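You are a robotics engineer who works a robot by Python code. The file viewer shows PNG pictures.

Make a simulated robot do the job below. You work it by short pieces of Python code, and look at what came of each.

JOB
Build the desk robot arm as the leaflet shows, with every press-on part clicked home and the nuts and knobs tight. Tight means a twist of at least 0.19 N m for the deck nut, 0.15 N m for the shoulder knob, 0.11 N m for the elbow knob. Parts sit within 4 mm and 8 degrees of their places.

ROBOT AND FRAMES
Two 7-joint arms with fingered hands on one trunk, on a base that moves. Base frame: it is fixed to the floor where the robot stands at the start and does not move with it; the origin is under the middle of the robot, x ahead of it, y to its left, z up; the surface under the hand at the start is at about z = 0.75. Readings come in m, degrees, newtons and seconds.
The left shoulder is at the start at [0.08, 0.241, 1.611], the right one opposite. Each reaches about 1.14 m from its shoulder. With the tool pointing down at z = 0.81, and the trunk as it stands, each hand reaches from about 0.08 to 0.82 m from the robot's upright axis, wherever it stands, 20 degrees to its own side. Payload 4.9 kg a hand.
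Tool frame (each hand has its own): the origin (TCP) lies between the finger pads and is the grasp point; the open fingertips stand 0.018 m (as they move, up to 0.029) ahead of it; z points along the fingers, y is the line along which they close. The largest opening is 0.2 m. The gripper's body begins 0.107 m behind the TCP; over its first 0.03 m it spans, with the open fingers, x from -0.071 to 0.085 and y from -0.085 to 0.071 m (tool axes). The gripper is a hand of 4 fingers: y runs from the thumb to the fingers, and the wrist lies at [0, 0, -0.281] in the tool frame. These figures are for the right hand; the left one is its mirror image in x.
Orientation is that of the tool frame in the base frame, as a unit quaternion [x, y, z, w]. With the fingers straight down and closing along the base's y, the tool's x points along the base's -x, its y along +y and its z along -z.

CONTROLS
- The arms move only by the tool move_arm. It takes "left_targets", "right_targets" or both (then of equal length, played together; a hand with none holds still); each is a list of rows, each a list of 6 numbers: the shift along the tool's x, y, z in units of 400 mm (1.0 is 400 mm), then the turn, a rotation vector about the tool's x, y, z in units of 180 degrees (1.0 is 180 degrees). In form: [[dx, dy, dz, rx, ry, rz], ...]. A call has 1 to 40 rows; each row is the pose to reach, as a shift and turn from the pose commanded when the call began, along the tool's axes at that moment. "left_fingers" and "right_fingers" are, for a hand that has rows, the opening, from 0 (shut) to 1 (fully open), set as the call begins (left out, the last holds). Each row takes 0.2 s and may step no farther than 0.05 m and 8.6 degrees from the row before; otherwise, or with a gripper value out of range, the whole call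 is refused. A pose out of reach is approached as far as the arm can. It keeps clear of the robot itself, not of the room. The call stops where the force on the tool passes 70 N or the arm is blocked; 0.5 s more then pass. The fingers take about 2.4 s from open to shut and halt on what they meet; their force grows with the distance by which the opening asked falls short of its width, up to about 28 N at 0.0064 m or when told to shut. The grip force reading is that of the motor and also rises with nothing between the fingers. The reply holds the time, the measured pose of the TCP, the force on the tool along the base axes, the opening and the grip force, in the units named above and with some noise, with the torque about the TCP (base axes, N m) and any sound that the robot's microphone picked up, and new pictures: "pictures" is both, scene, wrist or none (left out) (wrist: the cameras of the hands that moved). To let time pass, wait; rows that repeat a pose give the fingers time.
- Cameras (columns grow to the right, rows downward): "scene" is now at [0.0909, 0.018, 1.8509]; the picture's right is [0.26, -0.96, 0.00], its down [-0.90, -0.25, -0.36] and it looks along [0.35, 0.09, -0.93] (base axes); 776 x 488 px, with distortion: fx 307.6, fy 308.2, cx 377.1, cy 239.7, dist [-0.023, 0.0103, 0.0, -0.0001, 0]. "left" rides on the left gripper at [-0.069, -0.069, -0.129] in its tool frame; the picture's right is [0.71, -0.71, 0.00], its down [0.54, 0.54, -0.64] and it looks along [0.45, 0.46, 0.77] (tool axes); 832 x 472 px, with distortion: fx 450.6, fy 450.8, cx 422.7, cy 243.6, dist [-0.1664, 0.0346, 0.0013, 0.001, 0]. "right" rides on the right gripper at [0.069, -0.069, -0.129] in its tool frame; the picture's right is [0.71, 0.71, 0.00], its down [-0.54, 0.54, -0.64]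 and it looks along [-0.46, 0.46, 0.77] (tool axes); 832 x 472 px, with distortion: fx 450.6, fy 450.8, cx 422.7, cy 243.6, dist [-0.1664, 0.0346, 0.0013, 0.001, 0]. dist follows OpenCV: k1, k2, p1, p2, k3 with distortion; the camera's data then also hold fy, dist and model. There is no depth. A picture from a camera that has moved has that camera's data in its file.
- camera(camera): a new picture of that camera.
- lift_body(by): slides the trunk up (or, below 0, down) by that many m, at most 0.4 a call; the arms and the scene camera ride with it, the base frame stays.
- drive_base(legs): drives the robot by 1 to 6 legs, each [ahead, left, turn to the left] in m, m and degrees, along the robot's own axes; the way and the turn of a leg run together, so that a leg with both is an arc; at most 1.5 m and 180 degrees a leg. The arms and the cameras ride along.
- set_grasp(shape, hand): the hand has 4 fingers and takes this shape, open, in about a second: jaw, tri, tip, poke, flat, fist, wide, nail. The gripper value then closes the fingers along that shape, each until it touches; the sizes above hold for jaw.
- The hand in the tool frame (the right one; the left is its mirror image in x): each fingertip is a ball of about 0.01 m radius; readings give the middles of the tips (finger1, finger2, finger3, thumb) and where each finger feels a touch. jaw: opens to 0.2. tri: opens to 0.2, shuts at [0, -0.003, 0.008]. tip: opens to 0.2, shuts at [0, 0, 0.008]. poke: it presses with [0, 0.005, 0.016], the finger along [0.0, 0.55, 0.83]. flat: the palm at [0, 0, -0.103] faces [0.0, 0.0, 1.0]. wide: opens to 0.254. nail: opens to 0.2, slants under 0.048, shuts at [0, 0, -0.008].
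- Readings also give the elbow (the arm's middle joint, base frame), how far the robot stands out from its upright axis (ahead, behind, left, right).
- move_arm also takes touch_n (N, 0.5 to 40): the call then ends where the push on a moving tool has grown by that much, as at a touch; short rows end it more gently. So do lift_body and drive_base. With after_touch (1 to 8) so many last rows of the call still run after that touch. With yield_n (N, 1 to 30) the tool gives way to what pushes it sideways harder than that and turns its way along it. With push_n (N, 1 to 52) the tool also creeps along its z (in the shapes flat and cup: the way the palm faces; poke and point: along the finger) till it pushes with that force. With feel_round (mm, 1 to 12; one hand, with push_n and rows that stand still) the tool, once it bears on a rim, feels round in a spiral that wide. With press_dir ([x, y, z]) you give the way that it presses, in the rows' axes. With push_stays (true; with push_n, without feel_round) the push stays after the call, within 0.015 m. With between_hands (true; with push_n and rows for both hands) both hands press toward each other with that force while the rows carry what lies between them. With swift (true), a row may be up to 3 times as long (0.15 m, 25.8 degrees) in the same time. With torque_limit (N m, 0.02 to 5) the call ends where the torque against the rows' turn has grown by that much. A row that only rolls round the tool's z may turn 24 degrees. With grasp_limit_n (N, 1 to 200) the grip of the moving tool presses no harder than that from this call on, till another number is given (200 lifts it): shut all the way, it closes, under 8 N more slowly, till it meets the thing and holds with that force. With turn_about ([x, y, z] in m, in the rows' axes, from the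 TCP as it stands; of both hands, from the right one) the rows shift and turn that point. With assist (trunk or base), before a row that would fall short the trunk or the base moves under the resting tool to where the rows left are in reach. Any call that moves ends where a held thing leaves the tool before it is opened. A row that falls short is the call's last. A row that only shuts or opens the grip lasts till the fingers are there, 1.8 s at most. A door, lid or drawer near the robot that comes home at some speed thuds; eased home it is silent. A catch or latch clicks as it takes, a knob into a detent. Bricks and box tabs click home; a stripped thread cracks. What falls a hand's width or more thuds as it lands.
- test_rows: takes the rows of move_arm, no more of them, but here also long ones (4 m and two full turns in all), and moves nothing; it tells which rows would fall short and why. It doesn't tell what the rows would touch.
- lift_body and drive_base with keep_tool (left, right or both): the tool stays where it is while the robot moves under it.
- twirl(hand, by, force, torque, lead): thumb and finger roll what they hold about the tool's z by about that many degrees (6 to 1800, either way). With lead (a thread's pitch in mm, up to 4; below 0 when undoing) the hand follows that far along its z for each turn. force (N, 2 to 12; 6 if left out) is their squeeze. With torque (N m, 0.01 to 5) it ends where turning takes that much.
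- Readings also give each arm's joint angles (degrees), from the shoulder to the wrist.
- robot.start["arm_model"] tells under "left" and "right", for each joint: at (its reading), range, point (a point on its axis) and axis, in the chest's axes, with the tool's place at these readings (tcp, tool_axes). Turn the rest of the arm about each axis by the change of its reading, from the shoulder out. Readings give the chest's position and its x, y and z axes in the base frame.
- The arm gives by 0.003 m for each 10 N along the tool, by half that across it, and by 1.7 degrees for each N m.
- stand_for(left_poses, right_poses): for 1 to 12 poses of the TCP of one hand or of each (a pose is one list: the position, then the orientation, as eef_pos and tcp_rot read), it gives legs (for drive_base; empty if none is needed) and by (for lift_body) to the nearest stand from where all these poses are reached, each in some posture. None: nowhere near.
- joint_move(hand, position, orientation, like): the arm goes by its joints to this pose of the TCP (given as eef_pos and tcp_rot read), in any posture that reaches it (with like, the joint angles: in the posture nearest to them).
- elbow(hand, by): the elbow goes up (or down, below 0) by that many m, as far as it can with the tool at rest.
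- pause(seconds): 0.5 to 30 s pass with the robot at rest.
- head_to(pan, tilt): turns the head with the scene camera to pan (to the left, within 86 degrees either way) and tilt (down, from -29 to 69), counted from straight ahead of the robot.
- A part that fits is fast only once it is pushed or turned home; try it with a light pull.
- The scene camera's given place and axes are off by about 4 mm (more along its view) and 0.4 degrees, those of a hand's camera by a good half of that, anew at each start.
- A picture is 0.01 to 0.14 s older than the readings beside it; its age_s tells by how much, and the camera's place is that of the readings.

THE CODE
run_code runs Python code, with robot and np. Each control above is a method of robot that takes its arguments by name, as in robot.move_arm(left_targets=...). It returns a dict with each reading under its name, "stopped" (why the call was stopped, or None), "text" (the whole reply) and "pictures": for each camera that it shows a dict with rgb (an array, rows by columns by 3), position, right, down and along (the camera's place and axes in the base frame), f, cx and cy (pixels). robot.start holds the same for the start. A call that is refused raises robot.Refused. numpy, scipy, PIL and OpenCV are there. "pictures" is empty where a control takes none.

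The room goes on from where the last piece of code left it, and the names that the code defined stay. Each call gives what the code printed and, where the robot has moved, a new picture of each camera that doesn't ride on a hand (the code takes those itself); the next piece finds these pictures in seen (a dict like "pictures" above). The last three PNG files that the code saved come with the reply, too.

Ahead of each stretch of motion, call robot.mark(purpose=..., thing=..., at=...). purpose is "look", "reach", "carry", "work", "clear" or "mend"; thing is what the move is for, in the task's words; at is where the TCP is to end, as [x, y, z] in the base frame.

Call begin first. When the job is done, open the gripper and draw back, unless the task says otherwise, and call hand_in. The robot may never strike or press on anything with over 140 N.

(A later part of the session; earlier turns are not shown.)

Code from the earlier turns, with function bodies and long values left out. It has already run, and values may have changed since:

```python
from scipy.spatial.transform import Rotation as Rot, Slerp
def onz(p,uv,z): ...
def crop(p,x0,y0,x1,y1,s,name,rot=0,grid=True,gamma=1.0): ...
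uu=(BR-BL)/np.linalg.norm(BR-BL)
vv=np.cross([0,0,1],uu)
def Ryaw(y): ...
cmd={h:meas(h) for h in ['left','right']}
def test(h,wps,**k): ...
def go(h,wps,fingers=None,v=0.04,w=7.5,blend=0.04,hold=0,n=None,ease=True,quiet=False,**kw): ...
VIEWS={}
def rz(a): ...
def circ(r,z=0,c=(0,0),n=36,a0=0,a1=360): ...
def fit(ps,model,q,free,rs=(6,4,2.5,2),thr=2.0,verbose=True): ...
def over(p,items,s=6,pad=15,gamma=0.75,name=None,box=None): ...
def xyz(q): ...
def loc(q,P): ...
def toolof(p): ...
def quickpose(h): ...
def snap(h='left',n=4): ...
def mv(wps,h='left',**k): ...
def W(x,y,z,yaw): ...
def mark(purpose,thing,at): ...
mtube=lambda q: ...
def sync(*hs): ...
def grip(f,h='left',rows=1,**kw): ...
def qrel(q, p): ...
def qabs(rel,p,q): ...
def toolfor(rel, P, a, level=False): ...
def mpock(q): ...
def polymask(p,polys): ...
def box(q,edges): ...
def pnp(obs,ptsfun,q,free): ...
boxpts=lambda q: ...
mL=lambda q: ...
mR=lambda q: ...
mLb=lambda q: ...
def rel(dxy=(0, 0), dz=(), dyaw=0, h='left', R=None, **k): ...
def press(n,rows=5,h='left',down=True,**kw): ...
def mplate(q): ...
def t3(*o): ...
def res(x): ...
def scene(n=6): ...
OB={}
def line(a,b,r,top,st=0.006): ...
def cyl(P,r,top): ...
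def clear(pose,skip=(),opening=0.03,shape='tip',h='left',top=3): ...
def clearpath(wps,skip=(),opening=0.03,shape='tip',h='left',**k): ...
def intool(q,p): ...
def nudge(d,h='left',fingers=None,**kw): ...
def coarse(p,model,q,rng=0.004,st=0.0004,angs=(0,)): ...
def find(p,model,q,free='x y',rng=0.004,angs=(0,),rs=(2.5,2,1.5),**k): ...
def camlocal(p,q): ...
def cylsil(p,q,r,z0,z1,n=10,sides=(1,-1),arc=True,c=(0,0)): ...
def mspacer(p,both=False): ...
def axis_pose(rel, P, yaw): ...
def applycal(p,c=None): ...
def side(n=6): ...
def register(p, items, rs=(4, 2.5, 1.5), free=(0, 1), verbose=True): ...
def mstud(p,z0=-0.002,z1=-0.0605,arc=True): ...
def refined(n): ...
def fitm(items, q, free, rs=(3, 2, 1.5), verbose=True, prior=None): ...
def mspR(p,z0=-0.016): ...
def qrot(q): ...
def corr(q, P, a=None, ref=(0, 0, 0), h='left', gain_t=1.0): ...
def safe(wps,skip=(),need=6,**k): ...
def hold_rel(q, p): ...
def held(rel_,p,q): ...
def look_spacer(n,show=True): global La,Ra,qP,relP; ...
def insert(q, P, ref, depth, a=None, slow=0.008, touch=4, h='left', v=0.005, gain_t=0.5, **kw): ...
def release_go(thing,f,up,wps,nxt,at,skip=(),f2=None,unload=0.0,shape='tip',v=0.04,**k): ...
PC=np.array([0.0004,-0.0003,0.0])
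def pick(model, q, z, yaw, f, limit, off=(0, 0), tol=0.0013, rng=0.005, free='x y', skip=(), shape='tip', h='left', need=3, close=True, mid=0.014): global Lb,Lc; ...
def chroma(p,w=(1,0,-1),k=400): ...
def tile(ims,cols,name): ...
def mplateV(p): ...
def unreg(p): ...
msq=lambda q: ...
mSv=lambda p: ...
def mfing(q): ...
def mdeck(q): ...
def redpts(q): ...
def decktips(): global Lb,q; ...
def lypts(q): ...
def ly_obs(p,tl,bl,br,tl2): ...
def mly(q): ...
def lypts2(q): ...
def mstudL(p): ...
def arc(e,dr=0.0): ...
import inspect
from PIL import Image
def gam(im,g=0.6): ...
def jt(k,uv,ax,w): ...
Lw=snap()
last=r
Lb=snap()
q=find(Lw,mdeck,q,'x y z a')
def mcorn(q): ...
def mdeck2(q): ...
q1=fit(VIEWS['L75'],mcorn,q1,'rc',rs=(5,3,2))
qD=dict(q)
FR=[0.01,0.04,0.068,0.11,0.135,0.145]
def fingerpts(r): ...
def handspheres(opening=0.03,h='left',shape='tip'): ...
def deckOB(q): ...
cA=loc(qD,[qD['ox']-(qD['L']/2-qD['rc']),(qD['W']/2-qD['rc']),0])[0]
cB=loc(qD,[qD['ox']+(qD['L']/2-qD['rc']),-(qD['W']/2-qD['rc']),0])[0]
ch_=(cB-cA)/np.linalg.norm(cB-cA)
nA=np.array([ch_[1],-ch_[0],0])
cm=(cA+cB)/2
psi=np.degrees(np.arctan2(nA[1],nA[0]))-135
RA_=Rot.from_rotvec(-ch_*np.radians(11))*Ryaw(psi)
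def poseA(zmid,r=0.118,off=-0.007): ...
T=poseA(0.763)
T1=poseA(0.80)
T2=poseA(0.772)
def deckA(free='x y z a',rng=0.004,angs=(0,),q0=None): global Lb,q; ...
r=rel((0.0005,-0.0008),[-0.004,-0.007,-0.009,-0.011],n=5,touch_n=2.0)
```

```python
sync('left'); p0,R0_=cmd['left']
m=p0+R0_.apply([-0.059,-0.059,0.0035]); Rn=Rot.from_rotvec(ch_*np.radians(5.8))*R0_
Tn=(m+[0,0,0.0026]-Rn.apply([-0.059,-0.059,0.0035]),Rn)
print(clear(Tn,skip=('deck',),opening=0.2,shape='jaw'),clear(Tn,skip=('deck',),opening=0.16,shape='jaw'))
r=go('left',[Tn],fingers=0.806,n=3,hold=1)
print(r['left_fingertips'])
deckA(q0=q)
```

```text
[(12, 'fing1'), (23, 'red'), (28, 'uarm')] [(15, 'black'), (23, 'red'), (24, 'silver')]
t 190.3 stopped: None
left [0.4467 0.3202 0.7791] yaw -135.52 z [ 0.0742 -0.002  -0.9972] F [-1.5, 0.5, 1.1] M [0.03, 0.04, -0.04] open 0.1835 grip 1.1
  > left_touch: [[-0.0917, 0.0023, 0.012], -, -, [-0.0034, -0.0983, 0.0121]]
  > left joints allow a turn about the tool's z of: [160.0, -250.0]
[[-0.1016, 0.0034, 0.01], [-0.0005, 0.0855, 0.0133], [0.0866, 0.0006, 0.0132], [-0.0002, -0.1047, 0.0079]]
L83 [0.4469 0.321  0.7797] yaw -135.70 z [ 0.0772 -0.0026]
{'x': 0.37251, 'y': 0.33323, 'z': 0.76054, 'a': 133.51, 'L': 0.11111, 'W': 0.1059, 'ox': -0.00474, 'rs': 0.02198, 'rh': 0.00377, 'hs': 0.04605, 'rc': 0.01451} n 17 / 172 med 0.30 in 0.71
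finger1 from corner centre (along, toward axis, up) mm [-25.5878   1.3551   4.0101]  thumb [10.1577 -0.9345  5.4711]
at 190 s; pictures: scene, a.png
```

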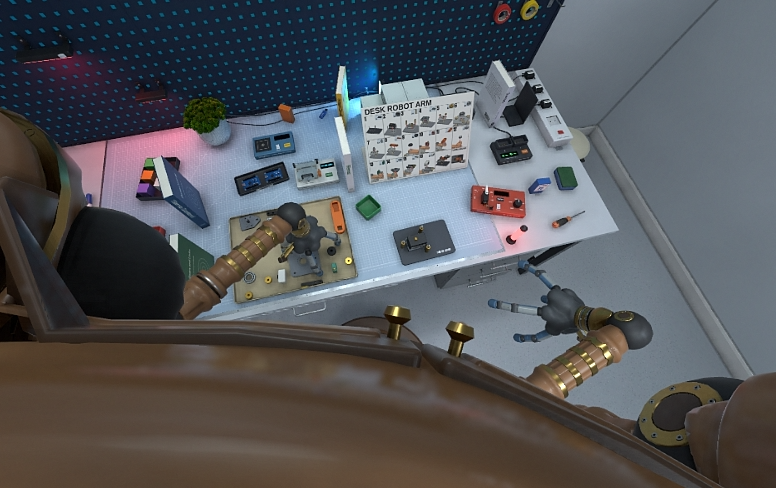

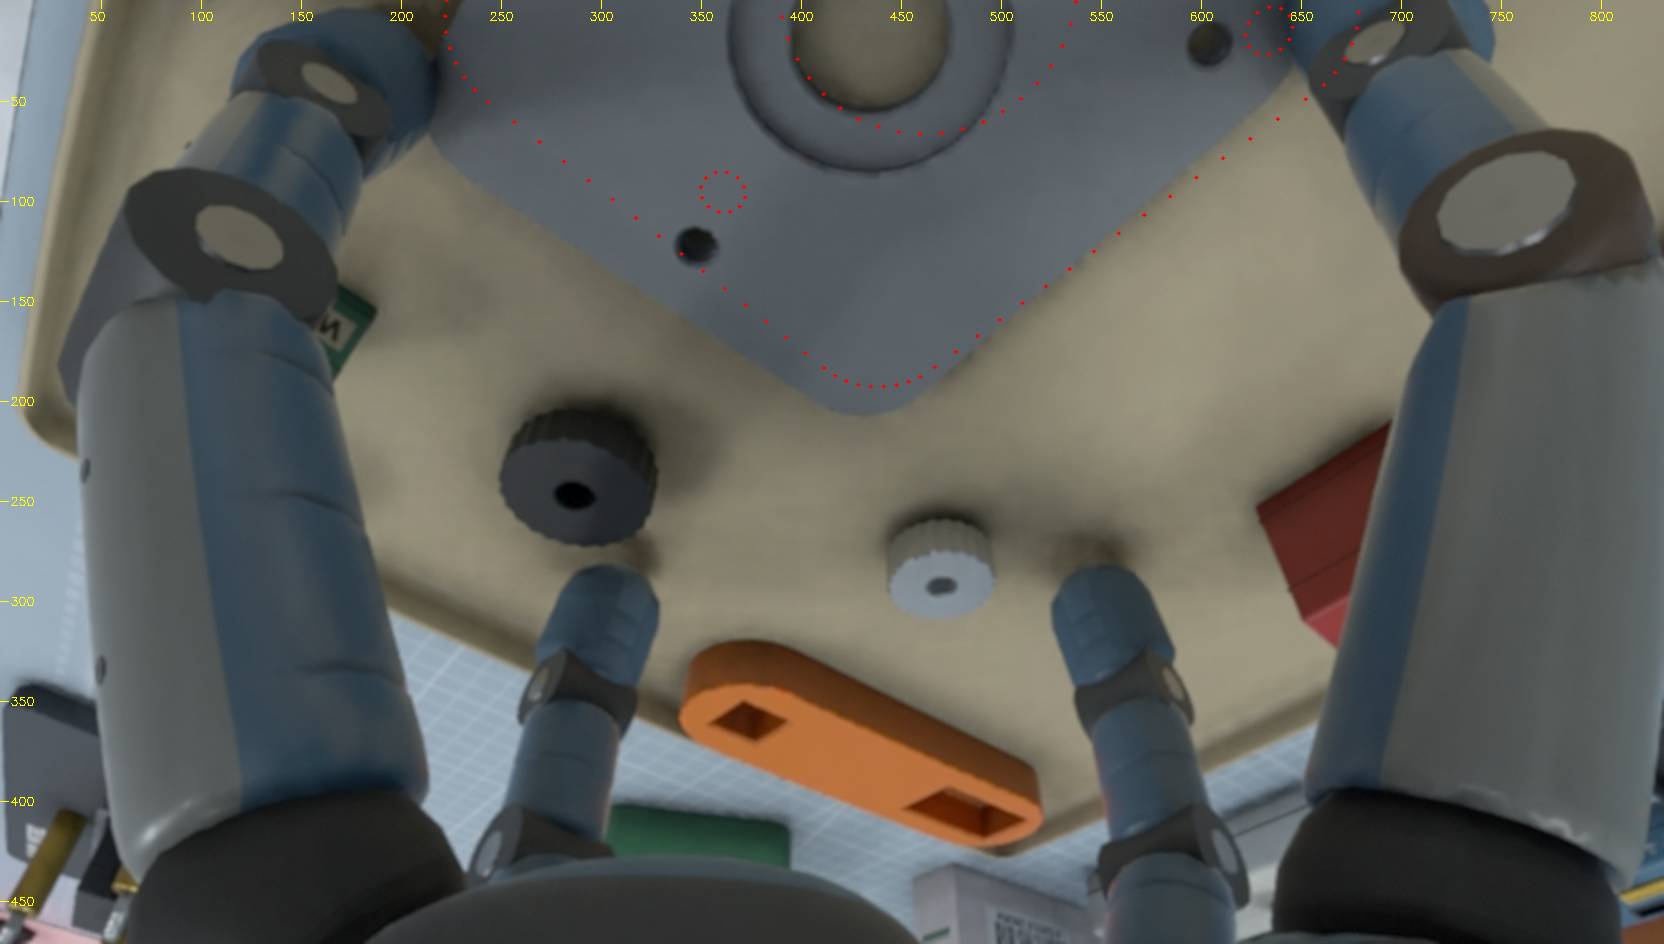

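```python
c=onz(Lb,np.array([[435,17.]]),0.7605); q0=dict(q); q0['x'],q0['y']=c[:2]; q0['a']=133
deckA(q0=q0,angs=(-4,-2,0,2,4))
q['tx']=0;q['ty']=0; q2=fit(Lb,mdeck2,q,'x y z a tx ty',rs=(2,1.5))
```

```text
L84 [0.4469 0.321  0.7797] yaw -135.70 z [ 0.0772 -0.0026]
{'x': 0.38036, 'y': 0.32468, 'z': 0.75981, 'a': 138.61, 'L': 0.11111, 'W': 0.1059, 'ox': -0.00474, 'rs': 0.02198, 'rh': 0.00377, 'hs': 0.04605, 'rc': 0.01451} n 85 / 172 med 0.23 in 0.84
finger1 from corner centre (along, toward axis, up) mm [-16.3947 -13.2328   4.7374]  thumb [18.9685 -2.3507  6.1984]
{'x': 0.38019, 'y': 0.32454, 'z': 0.7599, 'a': 138.83, 'L': 0.11111, 'W': 0.1059, 'ox': -0.00474, 'rs': 0.02198, 'rh': 0.00377, 'hs': 0.04605, 'rc': 0.01451, 'tx': 0.3, 'ty': -0.1} n 88 / 172 med 0.25 in 0.82
at 190 s; pictures: a.png
```

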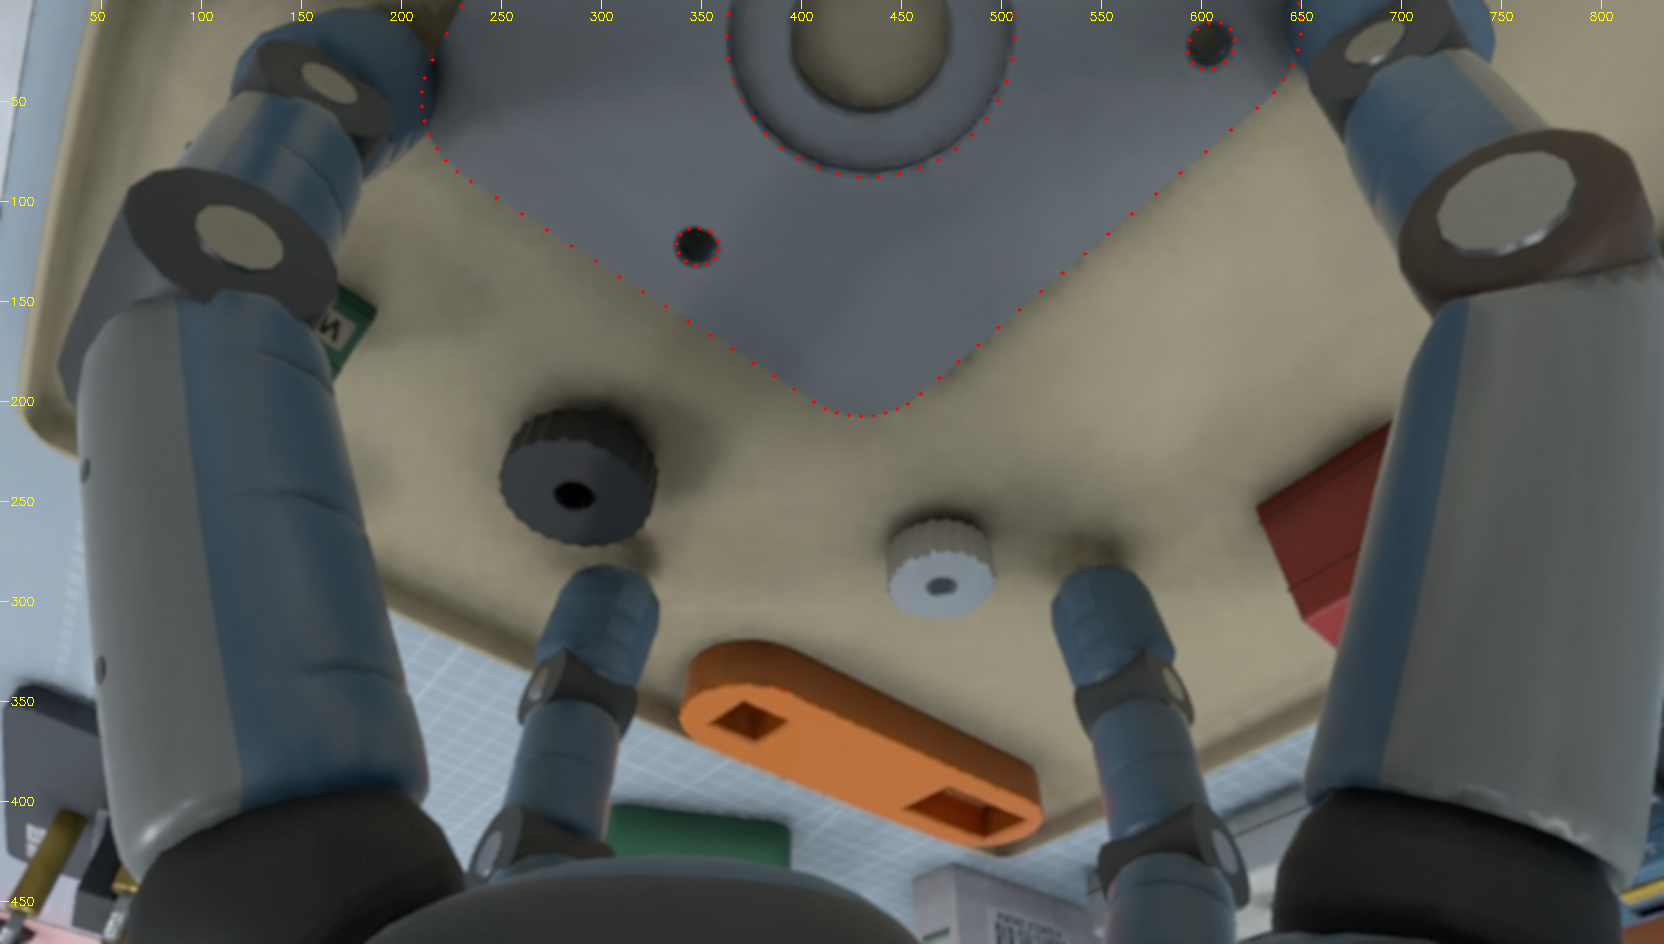

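```python
qD=dict(q2,tx=0,ty=0); deckOB(qD)
for k,n in [('L48','a.png'),('L49','b.png')]:
    print(VIEWS[k]['r']['left_fingertips'])
    Image.fromarray(gam(VIEWS[k]['rgb'])).resize((1664,944),Image.BICUBIC).save(n)
```

```text
[[-0.1456, 0.0009, -0.0126], [0.0001, 0.0333, -0.0086], [0.146, 0.0002, -0.0126], [0.0, -0.0328, -0.0085]]
[[-0.1297, -0.0003, -0.0008], [-0.0004, 0.0256, -0.0078], [0.1312, -0.0002, -0.0016], [-0.0003, -0.0263, -0.0091]]
at 190 s; pictures: a.png, b.png
```

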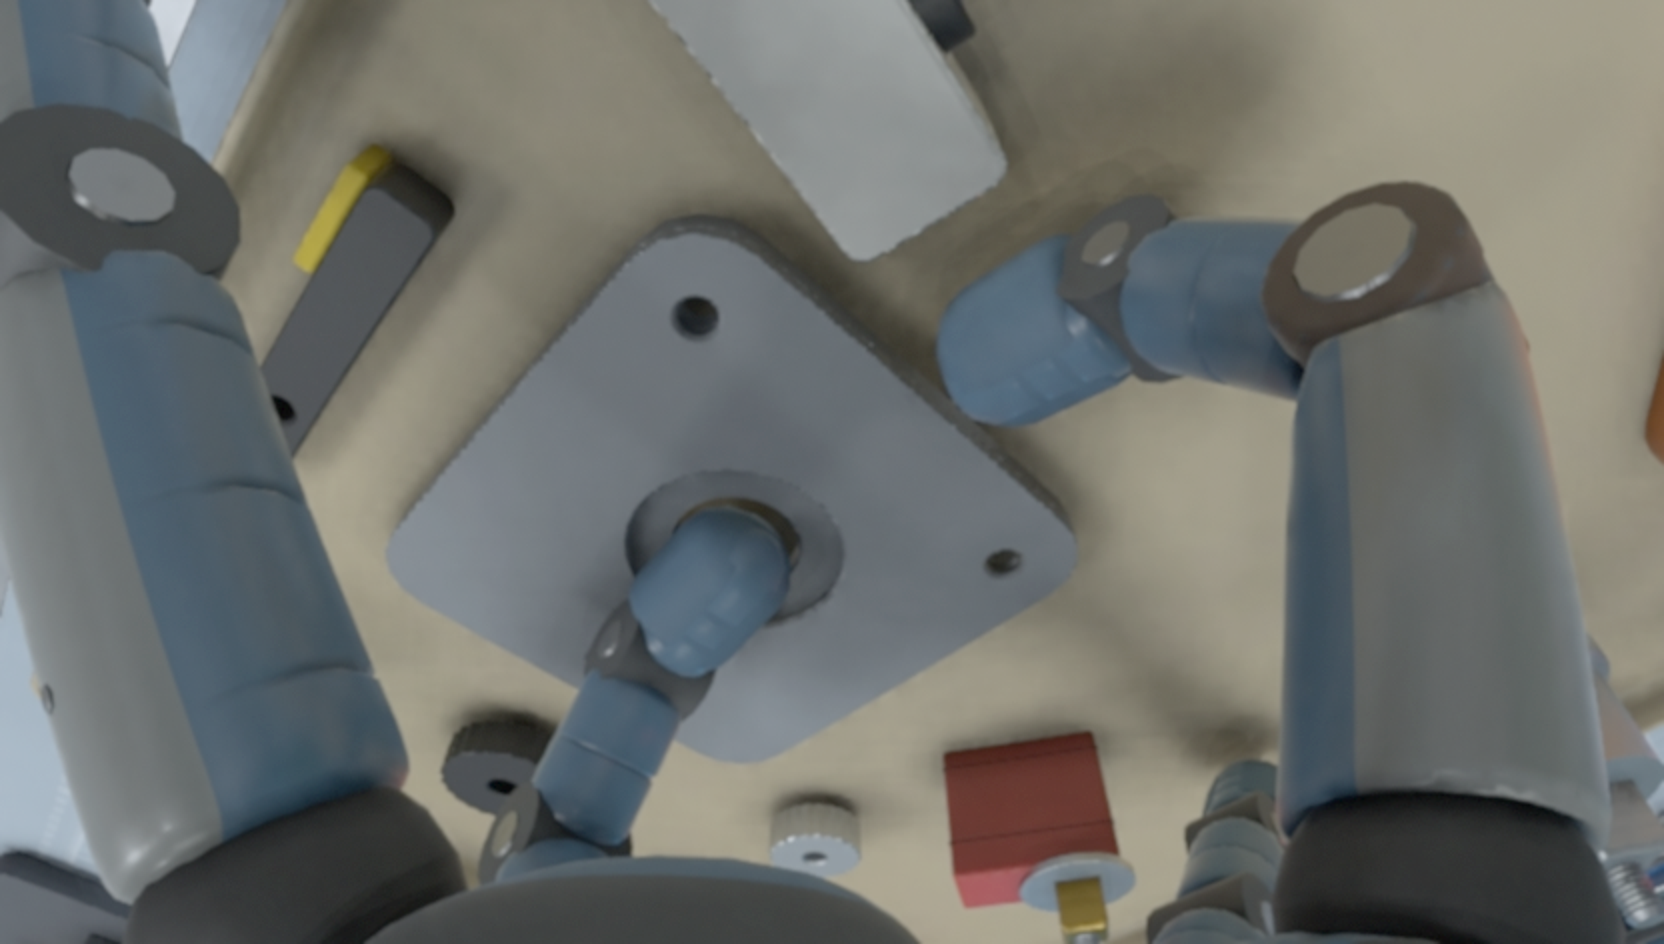

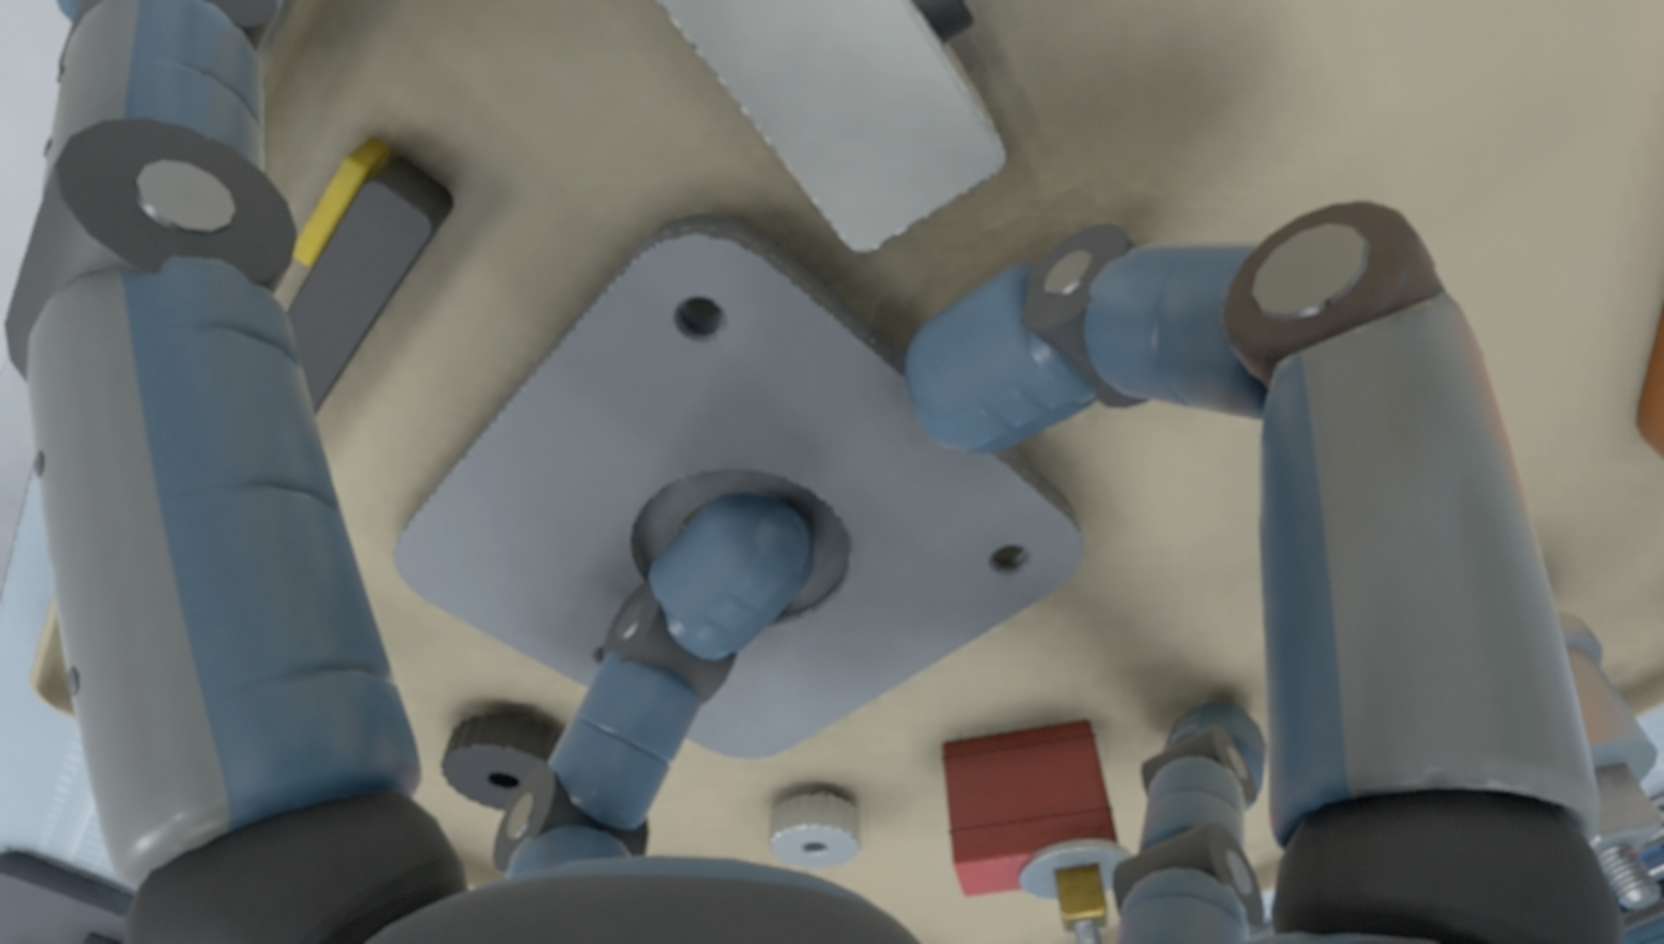

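```python
for k,th,f2 in [('L48',[(1353,250),(1106,243)],[(507,832),(610,643)]),('L49',[(1311,269),(1068,272)],[(519,817),(632,625)])]:
    print(k,'thumb',[np.round(jt(k,uv,0,0.0125-0.0025*i),1) for i,uv in enumerate(th)],'f2',[np.round(jt(k,uv,0,0.011-0.001*i),1) for i,uv in enumerate(f2)])
    p=VIEWS[k]; c=onz(p,np.array([[368,272.]]),0.7607); qq=dict(qD); qq['x'],qq['y']=c[:2]; qq['a']=135
    qq=find(p,mdeck2,qq,'x y z a',rng=0.005,angs=(-6,-4,-2,0,2,4,6)); t,R=toolof(p); print('deck top centre in tool',R.inv().apply(xyz(qq)-t)*1000,p['r']['left_touch'])
p=VIEWS['L75']; qq=dict(q1)
m=lambda q: circ(q['ri'],-q['d'],n=40)
qq['ri']=0.0125; qq['d']=0.003
fit([VIEWS['L75']],m,qq,'ri d',rs=(3,2,1.5))
qq=dict(find(Lw,mdeck2,dict(qD,x=0.36612,y=0.32668,a=132.64),'x y z a'),ri=0.0125,d=0.003); fit(Lw,m,qq,'ri d',rs=(3,2,1.5))
tile([crop(VIEWS['L75'],370,135,505,250,7,None,gamma=0.6),crop(VIEWS['L48'],310,100,490,220,6,None,gamma=0.6)],2,'a.png')
```

```text
L48 thumb [array([-81.1, -52. ]), array([-59.5, -15.5])] f2 [array([ 78.4, -50.4]), array([ 56.5, -17.3])]
{'x': 0.38991, 'y': 0.32505, 'z': 0.76222, 'a': 136.54, 'L': 0.11111, 'W': 0.1059, 'ox': -0.00474, 'rs': 0.02198, 'rh': 0.00377, 'hs': 0.04605, 'rc': 0.01451, 'tx': 0, 'ty': 0} n 144 / 172 med 0.22 in 0.85
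deck top centre in tool [-0.1773 31.9729 -3.4623] [None, [-0.0002, 0.0518, -0.0038], None, None]
L49 thumb [array([-77. , -50.6]), array([-52.9, -15.3])] f2 [array([ 74.8, -48.7]), array([ 49.1, -17.1])]
{'x': 0.39063, 'y': 0.32661, 'z': 0.76214, 'a': 137.09, 'L': 0.11111, 'W': 0.1059, 'ox': -0.00474, 'rs': 0.02198, 'rh': 0.00377, 'hs': 0.04605, 'rc': 0.01451, 'tx': 0, 'ty': 0} n 148 / 172 med 0.46 in 0.71
deck top centre in tool [ 0.7544 31.4903 -2.5508] [[-0.1304, 0.0002, 0.0061], [-0.0006, 0.0197, 0.0005], [0.1307, 0.0007, 0.0063], [0.0, -0.0189, -0.0048]]
{'x': 0.37895, 'y': 0.32289, 'z': 0.76086, 'a': 133.43, 'L': 0.11111, 'W': 0.1059, 'ox': -0.00474, 'rs': 0.02198, 'rh': 0.00377, 'hs': 0.04605, 'rc': 0.01451, 'ri': 0.01224, 'd': 0.00334} n 32 / 40 med 0.12 in 0.78
{'x': 0.36614, 'y': 0.32669, 'z': 0.76069, 'a': 132.63, 'L': 0.11111, 'W': 0.1059, 'ox': -0.00474, 'rs': 0.02198, 'rh': 0.00377, 'hs': 0.04605, 'rc': 0.01451, 'tx': 0, 'ty': 0} n 138 / 172 med 0.19 in 0.99
{'x': 0.36614, 'y': 0.32669, 'z': 0.76069, 'a': 132.63, 'L': 0.11111, 'W': 0.1059, 'ox': -0.00474, 'rs': 0.02198, 'rh': 0.00377, 'hs': 0.04605, 'rc': 0.01451, 'tx': 0, 'ty': 0, 'ri': 0.01279, 'd': 0.004} n 40 / 40 med 0.20 in 0.95
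at 190 s; pictures: a.png
```

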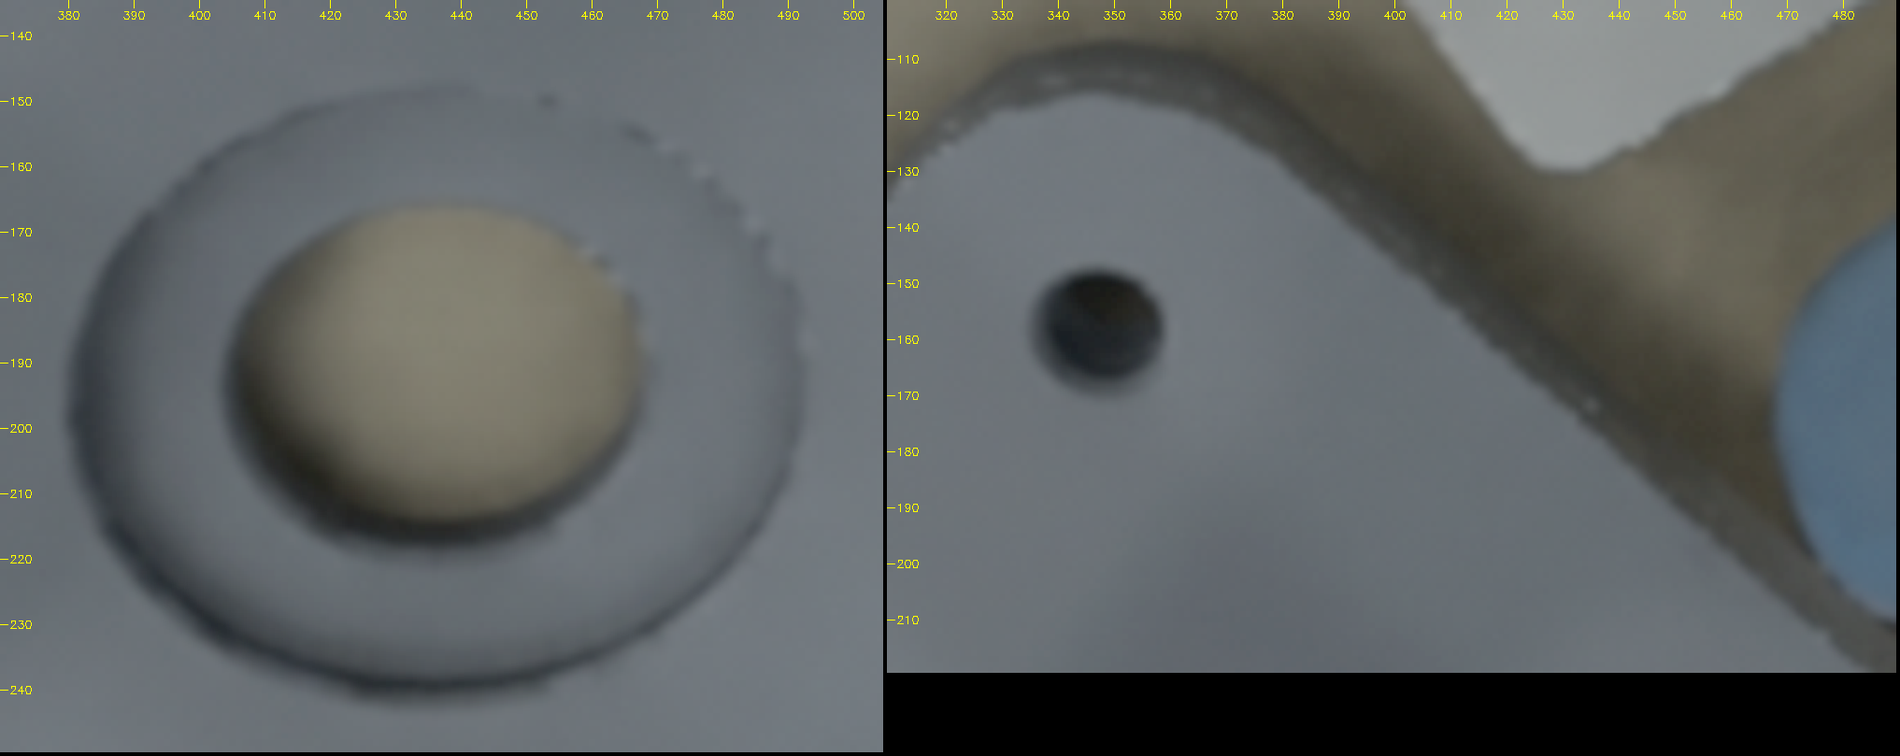

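```python
for k in ['L48','L49']:
    p=VIEWS[k]; qq=dict(qD,x=0.3903,y=0.326,z=0.762,a=137); qq=find(p,mdeck2,qq,'x y z a tx ty',rng=0.003); t,R=toolof(p)
    print(np.round(R.inv().apply(loc(qq,[[0.05,0,0],[0,0,0],[-0.06,0,0],[0,0.053,0],[0,-0.053,0]])-t)*1000,1), p['r']['left_eef_pos'],p['r']['left_moment'],p['r']['left_force'])
```

```text
{'x': 0.39, 'y': 0.325, 'z': 0.7621, 'a': 136.55, 'L': 0.11111, 'W': 0.1059, 'ox': -0.00474, 'rs': 0.02198, 'rh': 0.00377, 'hs': 0.04605, 'rc': 0.01451, 'tx': 0.07, 'ty': -0.14} n 145 / 172 med 0.19 in 0.87
[[ -0.1 -17.9  -3.5]
 [ -0.2  32.1  -3.3]
 [ -0.3  92.1  -3.2]
 [-53.2  32.   -3.3]
 [ 52.8  32.2  -3.4]] [0.3666, 0.3478, 0.7555] [-0.01, -0.03, -0.03] [-0.3, -1.0, 1.9]
{'x': 0.39037, 'y': 0.3267, 'z': 0.76238, 'a': 137.25, 'L': 0.11111, 'W': 0.1059, 'ox': -0.00474, 'rs': 0.02198, 'rh': 0.00377, 'hs': 0.04605, 'rc': 0.01451, 'tx': 0.51, 'ty': 0.31} n 147 / 172 med 0.23 in 0.88
[[  0.2 -18.8  -3.4]
 [  0.6  31.2  -2.8]
 [  1.2  91.2  -2.1]
 [-52.4  31.7  -3.2]
 [ 53.6  30.8  -2.4]] [0.367, 0.3475, 0.7578] [0.2, -0.15, 0.02] [0.8, 0.6, 8.0]
at 190 s; pictures: none, as the robot has not moved
```

```python
_hs=handspheres
def handspheres(opening=0.03,h='left',shape='tip'):
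    if shape not in('nail','nailsq'): return _hs(opening,h,shape)
    S=[]
    def ch(pts,r0,r1):
        for t in np.linspace(0,1,7): S.append([*(np.array(pts[0])*(1-t)+np.array(pts[1])*t),r0*(1-t)+r1*t])
    def fing(pp,d):
        P=[(d[0]*a,d[1]*a,z) for a,z in pp]; rr=[0.010,0.011,0.0145,0.016]
        for i in range(3): ch(P[i:i+2],rr[i],rr[i+1])
    o=opening/2+0.0095
    for s in (1,-1):
        fing([(o,-0.008),(o+0.025,-0.0165),(0.058+o*0.66,-0.051),(0.056,-0.11)],(0,s)); fing(fingerpts(0.145),(s,0))
        if shape=='nailsq': fing(fingerpts(0.13),(s,0)); fing(fingerpts(0.12),(s,0))
    return np.vstack([S,_hs(opening,h,'jaw')[-16:]])
Image.fromarray(gam(Lw['rgb'])).resize((1664,944),Image.BICUBIC).save('b.png')
for n,uv in [('corner',(143,224)),('front',(236,22)),('right',(372,347)),('backright',(503,407)),('back',(620,336))]:
    P=onz(Lw,np.array([uv],float),0.766); print(n,P,P[:2]@uu[:2],P[:2]@vv[:2])
print(OB['green'],OB['cam'][[0,-1]])
def poseN(hd,zup,q=None,tilt=6.8,rad=0.04285):
    q=q or qD; d=np.array([np.cos(np.radians(hd)),np.sin(np.radians(hd)),0]); R=Rot.from_rotvec(np.cross([0,0,1],d)*np.radians(tilt))*Ryaw(hd-90)
    m=xyz(q)+d*rad+[0,0,-0.0076+0.0127+zup]; return (m-R.apply(PC+[0,0,-0.0083]),R)
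for hd in (-41,-46,-50,-53):
    T=poseN(hd,0); print(hd,T[0],clear(T,('deck',),0.039,'nail',top=4),clear(T,('deck',),0.032,'nailsq',top=4), [np.round([(T[0]+T[1].apply([s,0,-0.005]))[:2]@a[:2] for a in (uu,vv)],3) for s in(-0.145,-0.12,0.12,0.145)])
```

```text
corner [0.4441 0.1313 0.766 ] 0.23148199779723455 0.40112317006571496
front [0.3308 0.2267 0.766 ] 0.0836302534860841 0.3922526571761539
right [0.5685 0.2655 0.766 ] 0.22919045190679352 0.5841313031946783
backright [0.6633 0.375  0.766 ] 0.22250002968379803 0.7287775957737905
back [0.5635 0.4573 0.766 ] 0.09346680835702927 0.7197035398361354
[[0.4159 0.2037 0.0085 0.781 ]
 [0.4204 0.2075 0.0085 0.781 ]
 [0.4248 0.2114 0.0085 0.781 ]
 [0.4293 0.2152 0.0085 0.781 ]
 [0.4182 0.2056 0.005  0.789 ]] [[0.2885 0.3232 0.006  0.776 ]
 [0.3042 0.3607 0.006  0.776 ]]
-41 [0.4118 0.2966 0.7567] [(-11, 'black'), (10, 'red'), (24, 'fing1'), (29, 'green')] [(-8, 'black'), (5, 'fing1'), (10, 'red'), (19, 'silver')] [array([0.101, 0.354]), array([0.1  , 0.379]), array([0.089, 0.619]), array([0.088, 0.644])]
-46 [0.4092 0.2939 0.7567] [(-4, 'black'), (19, 'green'), (21, 'silver'), (23, 'red')] [(-3, 'black'), (8, 'fing1'), (9, 'silver'), (19, 'green')] [array([0.089, 0.35 ]), array([0.09 , 0.375]), array([0.1  , 0.615]), array([0.101, 0.64 ])]
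-50 [0.407  0.292  0.7567] [(2, 'black'), (11, 'green'), (14, 'silver'), (29, 'fing1')] [(1, 'silver'), (3, 'black'), (10, 'fing1'), (12, 'green')] [array([0.078, 0.348]), array([0.081, 0.373]), array([0.108, 0.611]), array([0.111, 0.636])]
-53 [0.4052 0.2906 0.7567] [(6, 'green'), (7, 'black'), (10, 'silver'), (29, 'nut1')] [(-6, 'silver'), (6, 'green'), (8, 'black'), (12, 'fing1')] [array([0.07 , 0.347]), array([0.074, 0.371]), array([0.114, 0.608]), array([0.118, 0.633])]
at 190 s; pictures: b.png
```

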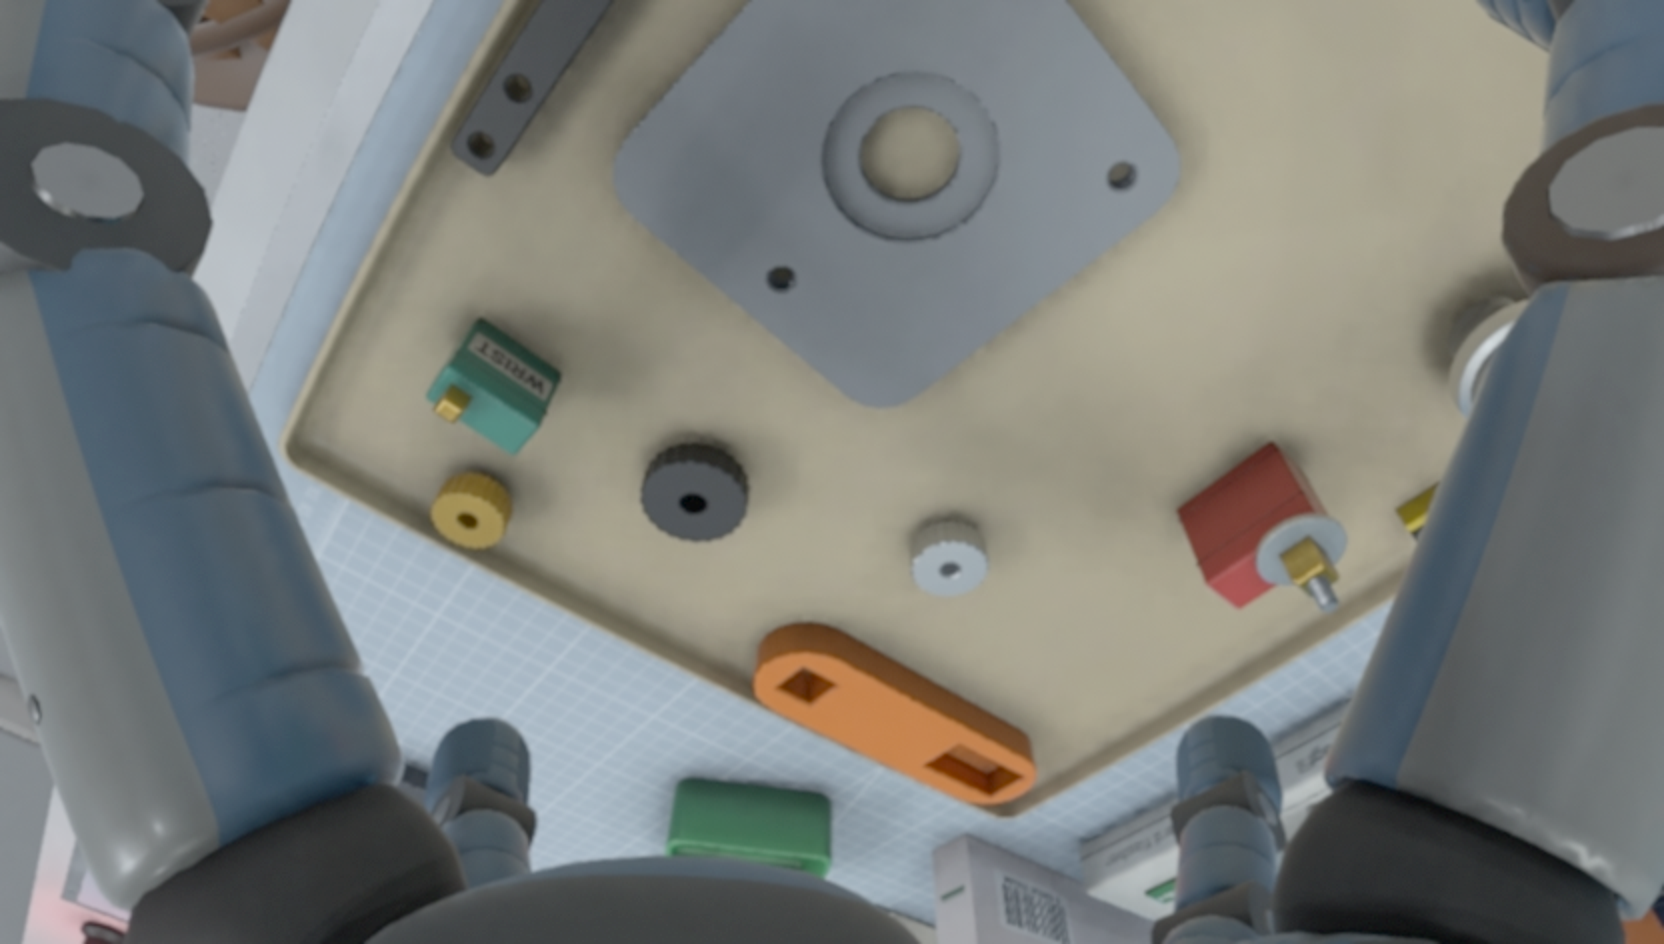

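```python
sync('left'); p0,R0_=cmd['left']
mark('clear','deck',p0+[0,0,0.02])
T=poseN(-50,0.088)
r=go('left',[(p0+[0,0,0.004],R0_)],fingers=0.87,n=2,quiet=True)
mark('reach','deck',poseN(-50,0)[0])
r=go('left',[(p0+[-0.004,-0.003,0.03],R0_),T],v=0.03,blend=0.02)
print(clear(cmd['left'],(),0.2,'tip'))
r=robot.set_grasp(shape='nail',hand='left'); last=r; print(r['left_fingertips'])
Lb=snap(); q=find(Lb,mdeck2,qD,'x y z a',rng=0.006,angs=(-3,0,3)); over(Lb,[(mdeck2,q)],s=2,box=(0,0,832,472),name='a.png')
```

```text
t 193.1 stopped: None
left [0.404  0.2914 0.8427] yaw -139.66 z [-0.073   0.0944 -0.9929] F [-0.4, -0.3, 1.1] M [0.01, 0.0, 0.02] open 0.2204 grip 0.0
  > left joints allow a turn about the tool's z of: [160.0, -250.0]
[(47, 'green'), (47, 'nut1'), (56, 'black')]
[[-0.1438, 0.0002, -0.0107], [0.0001, 0.1109, 0.0084], [0.1452, 0.0001, -0.0115], [0.0002, -0.109, 0.0081]]
L85 [0.4059 0.2917 0.842 ] yaw -139.55 z [-0.0718  0.0909]
{'x': 0.38612, 'y': 0.31843, 'z': 0.75975, 'a': 140.08, 'L': 0.11111, 'W': 0.1059, 'ox': -0.00474, 'rs': 0.02198, 'rh': 0.00377, 'hs': 0.04605, 'rc': 0.01451, 'tx': 0, 'ty': 0} n 61 / 172 med 0.37 in 0.72
at 194 s; pictures: scene, a.png
```

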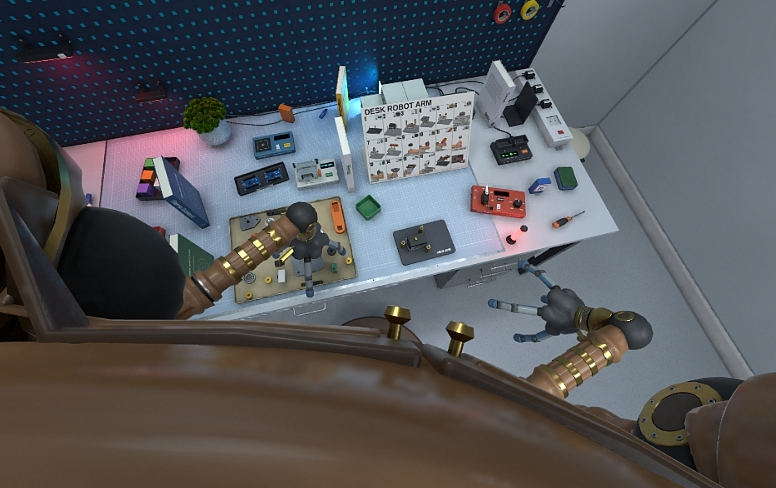

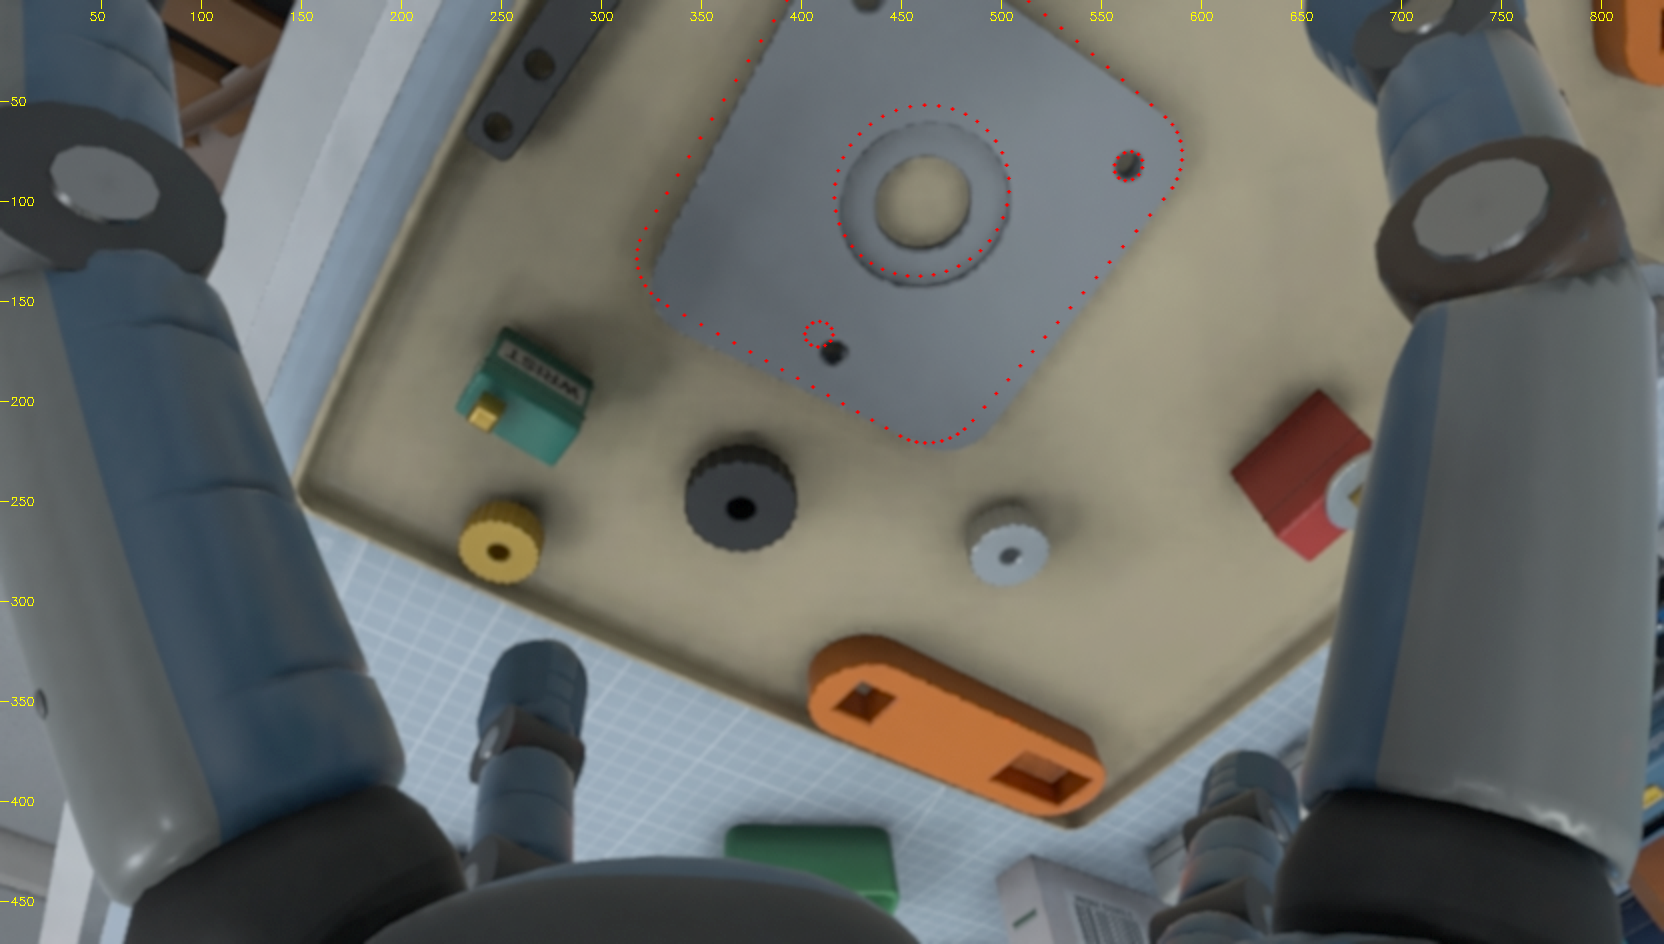

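```python
c=onz(Lb,np.array([[461.5,101.]]),0.7603); q0=dict(qD); q0['x'],q0['y']=c[:2]; q0['a']=143
q=find(Lb,mdeck2,q0,'x y z a',rng=0.003,angs=(-3,0,3)); qD=dict(q); deckOB(qD)
over(Lb,[(mdeck2,q)],s=2,box=(0,0,832,472),name='a.png')
sc=scene(); print(type(sc))
# the camera part, from earlier hand pictures and the scene
for uv in [(431,128),(502,85),(328,0)]: print(onz(VIEWS['L48'],np.array([uv],float),0.776))
for uv in [(521,51),(588,12),(482,0)]: print(onz(VIEWS['L75'],np.array([uv],float),0.776))
for side_,edge in [(180,0.0603),(0,0.0508),(90,0.053),(-90,0.053)]:
  for dl in(-10,-5,0,5,10):
    hd=qD['a']+side_+dl; rad=(edge/np.cos(np.radians(dl))+0.0109+0.0138)/2; o=2*(rad-0.0138)-0.019
    T=poseN(hd,0,rad=rad); print(side_,dl,'o %.3f'%o,clear(T,('deck',),o,'nail',top=3),clear(T,('deck',),o-0.006,'nailsq',top=3), [np.round([(T[0]+T[1].apply([s,0,-0.005]))[:2]@a[:2] for a in (uu,vv)],3) for s in(-0.125,0.125)])
```

```text
{'x': 0.39021, 'y': 0.31921, 'z': 0.75914, 'a': 144.46, 'L': 0.11111, 'W': 0.1059, 'ox': -0.00474, 'rs': 0.02198, 'rh': 0.00377, 'hs': 0.04605, 'rc': 0.01451, 'tx': 0, 'ty': 0} n 147 / 172 med 0.18 in 0.98
<class 'dict'>
[0.319  0.3472 0.776 ]
[0.3062 0.3649 0.776 ]
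[0.2862 0.3221 0.776 ]
[0.3186 0.3469 0.776 ]
[0.3075 0.3644 0.776 ]
[0.3047 0.3354 0.776 ]
180 -10 o 0.039 [(-10, 'black'), (18, 'silver'), (24, 'fing1')] [(-10, 'black'), (2, 'silver'), (5, 'fing1')] [array([0.101, 0.373]), array([0.11 , 0.623])]
180 -5 o 0.039 [(-14, 'black'), (19, 'red'), (22, 'fing1')] [(-13, 'black'), (2, 'fing1'), (12, 'silver')] [array([0.112, 0.377]), array([0.099, 0.627])]
180 0 o 0.038 [(-15, 'black'), (7, 'red'), (22, 'fing1')] [(-14, 'black'), (3, 'fing1'), (7, 'red')] [array([0.122, 0.382]), array([0.088, 0.629])]
180 5 o 0.039 [(-15, 'black'), (-6, 'red'), (25, 'fing1')] [(-13, 'black'), (-6, 'red'), (8, 'fing1')] [array([0.133, 0.388]), array([0.076, 0.631])]
180 10 o 0.039 [(-17, 'red'), (-11, 'black'), (19, 'green')] [(-17, 'red'), (-11, 'black'), (11, 'green')] [array([0.142, 0.394]), array([0.065, 0.632])]
0 -10 o 0.030 [(-16, 'red'), (15, 'cam'), (29, 'fing1')] [(-16, 'red'), (12, 'fing1'), (15, 'cam')] [array([0.029, 0.627]), array([0.021, 0.377])]
0 -5 o 0.029 [(-4, 'red'), (7, 'cam'), (26, 'fing1')] [(-4, 'red'), (7, 'cam'), (8, 'fing1')] [array([0.019, 0.623]), array([0.032, 0.374])]
0 0 o 0.029 [(-1, 'cam'), (8, 'red'), (15, 'turret')] [(-1, 'cam'), (7, 'fing1'), (8, 'red')] [array([0.008, 0.619]), array([0.043, 0.372])]
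0 5 o 0.029 [(-9, 'cam'), (7, 'turret'), (21, 'red')] [(-9, 'cam'), (7, 'turret'), (8, 'fing1')] [array([-0.002,  0.614]), array([0.054, 0.37 ])]
0 10 o 0.030 [(-15, 'cam'), (2, 'turret'), (21, 'nut2')] [(-12, 'cam'), (2, 'turret'), (9, 'fing1')] [array([-0.012,  0.608]), array([0.065, 0.37 ])]
90 -10 o 0.032 [(-9, 'fing1'), (-9, 'nut1'), (-6, 'nut2')] [(-11, 'green'), (-9, 'nut1'), (-8, 'fing1')] [array([-0.064,  0.465]), array([0.186, 0.457])]
90 -5 o 0.031 [(-9, 'fing1'), (-9, 'nut1'), (-9, 'nut2')] [(-10, 'nut2'), (-9, 'nut1'), (-8, 'fing1')] [array([-0.06 ,  0.455]), array([0.189, 0.468])]
90 0 o 0.031 [(-9, 'fing1'), (-9, 'nut2'), (-3, 'nut1')] [(-9, 'nut2'), (-7, 'fing1'), (-3, 'cam')] [array([-0.056,  0.444]), array([0.192, 0.479])]
90 5 o 0.031 [(-9, 'fing1'), (0, 'nut2'), (9, 'cam')] [(-7, 'cam'), (-7, 'fing1'), (0, 'nut2')] [array([-0.05 ,  0.434]), array([0.193, 0.49 ])]
90 10 o 0.032 [(-8, 'fing1'), (8, 'cam'), (13, 'nut2')] [(-9, 'cam'), (-6, 'fing1'), (2, 'black')] [array([-0.044,  0.424]), array([0.194, 0.501])]
-90 -10 o 0.032 [(3, 'red'), (19, 'black'), (32, 'uarm')] [(2, 'black'), (5, 'red'), (32, 'uarm')] [array([0.19 , 0.535]), array([-0.06 ,  0.544])]
-90 -5 o 0.031 [(2, 'red'), (21, 'uarm'), (23, 'black')] [(3, 'red'), (9, 'black'), (21, 'uarm')] [array([0.186, 0.546]), array([-0.064,  0.532])]
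-90 0 o 0.031 [(2, 'red'), (9, 'uarm'), (28, 'black')] [(4, 'red'), (9, 'uarm'), (16, 'black')] [array([0.182, 0.556]), array([-0.066,  0.521])]
-90 5 o 0.031 [(-1, 'uarm'), (3, 'red'), (33, 'silver')] [(-1, 'uarm'), (4, 'red'), (22, 'silver')] [array([0.176, 0.566]), array([-0.067,  0.51 ])]
-90 10 o 0.032 [(-7, 'uarm'), (6, 'red'), (21, 'nut2')] [(-7, 'uarm'), (7, 'red'), (13, 'silver')] [array([0.17 , 0.576]), array([-0.068,  0.499])]
at 194 s; pictures: a.png
```

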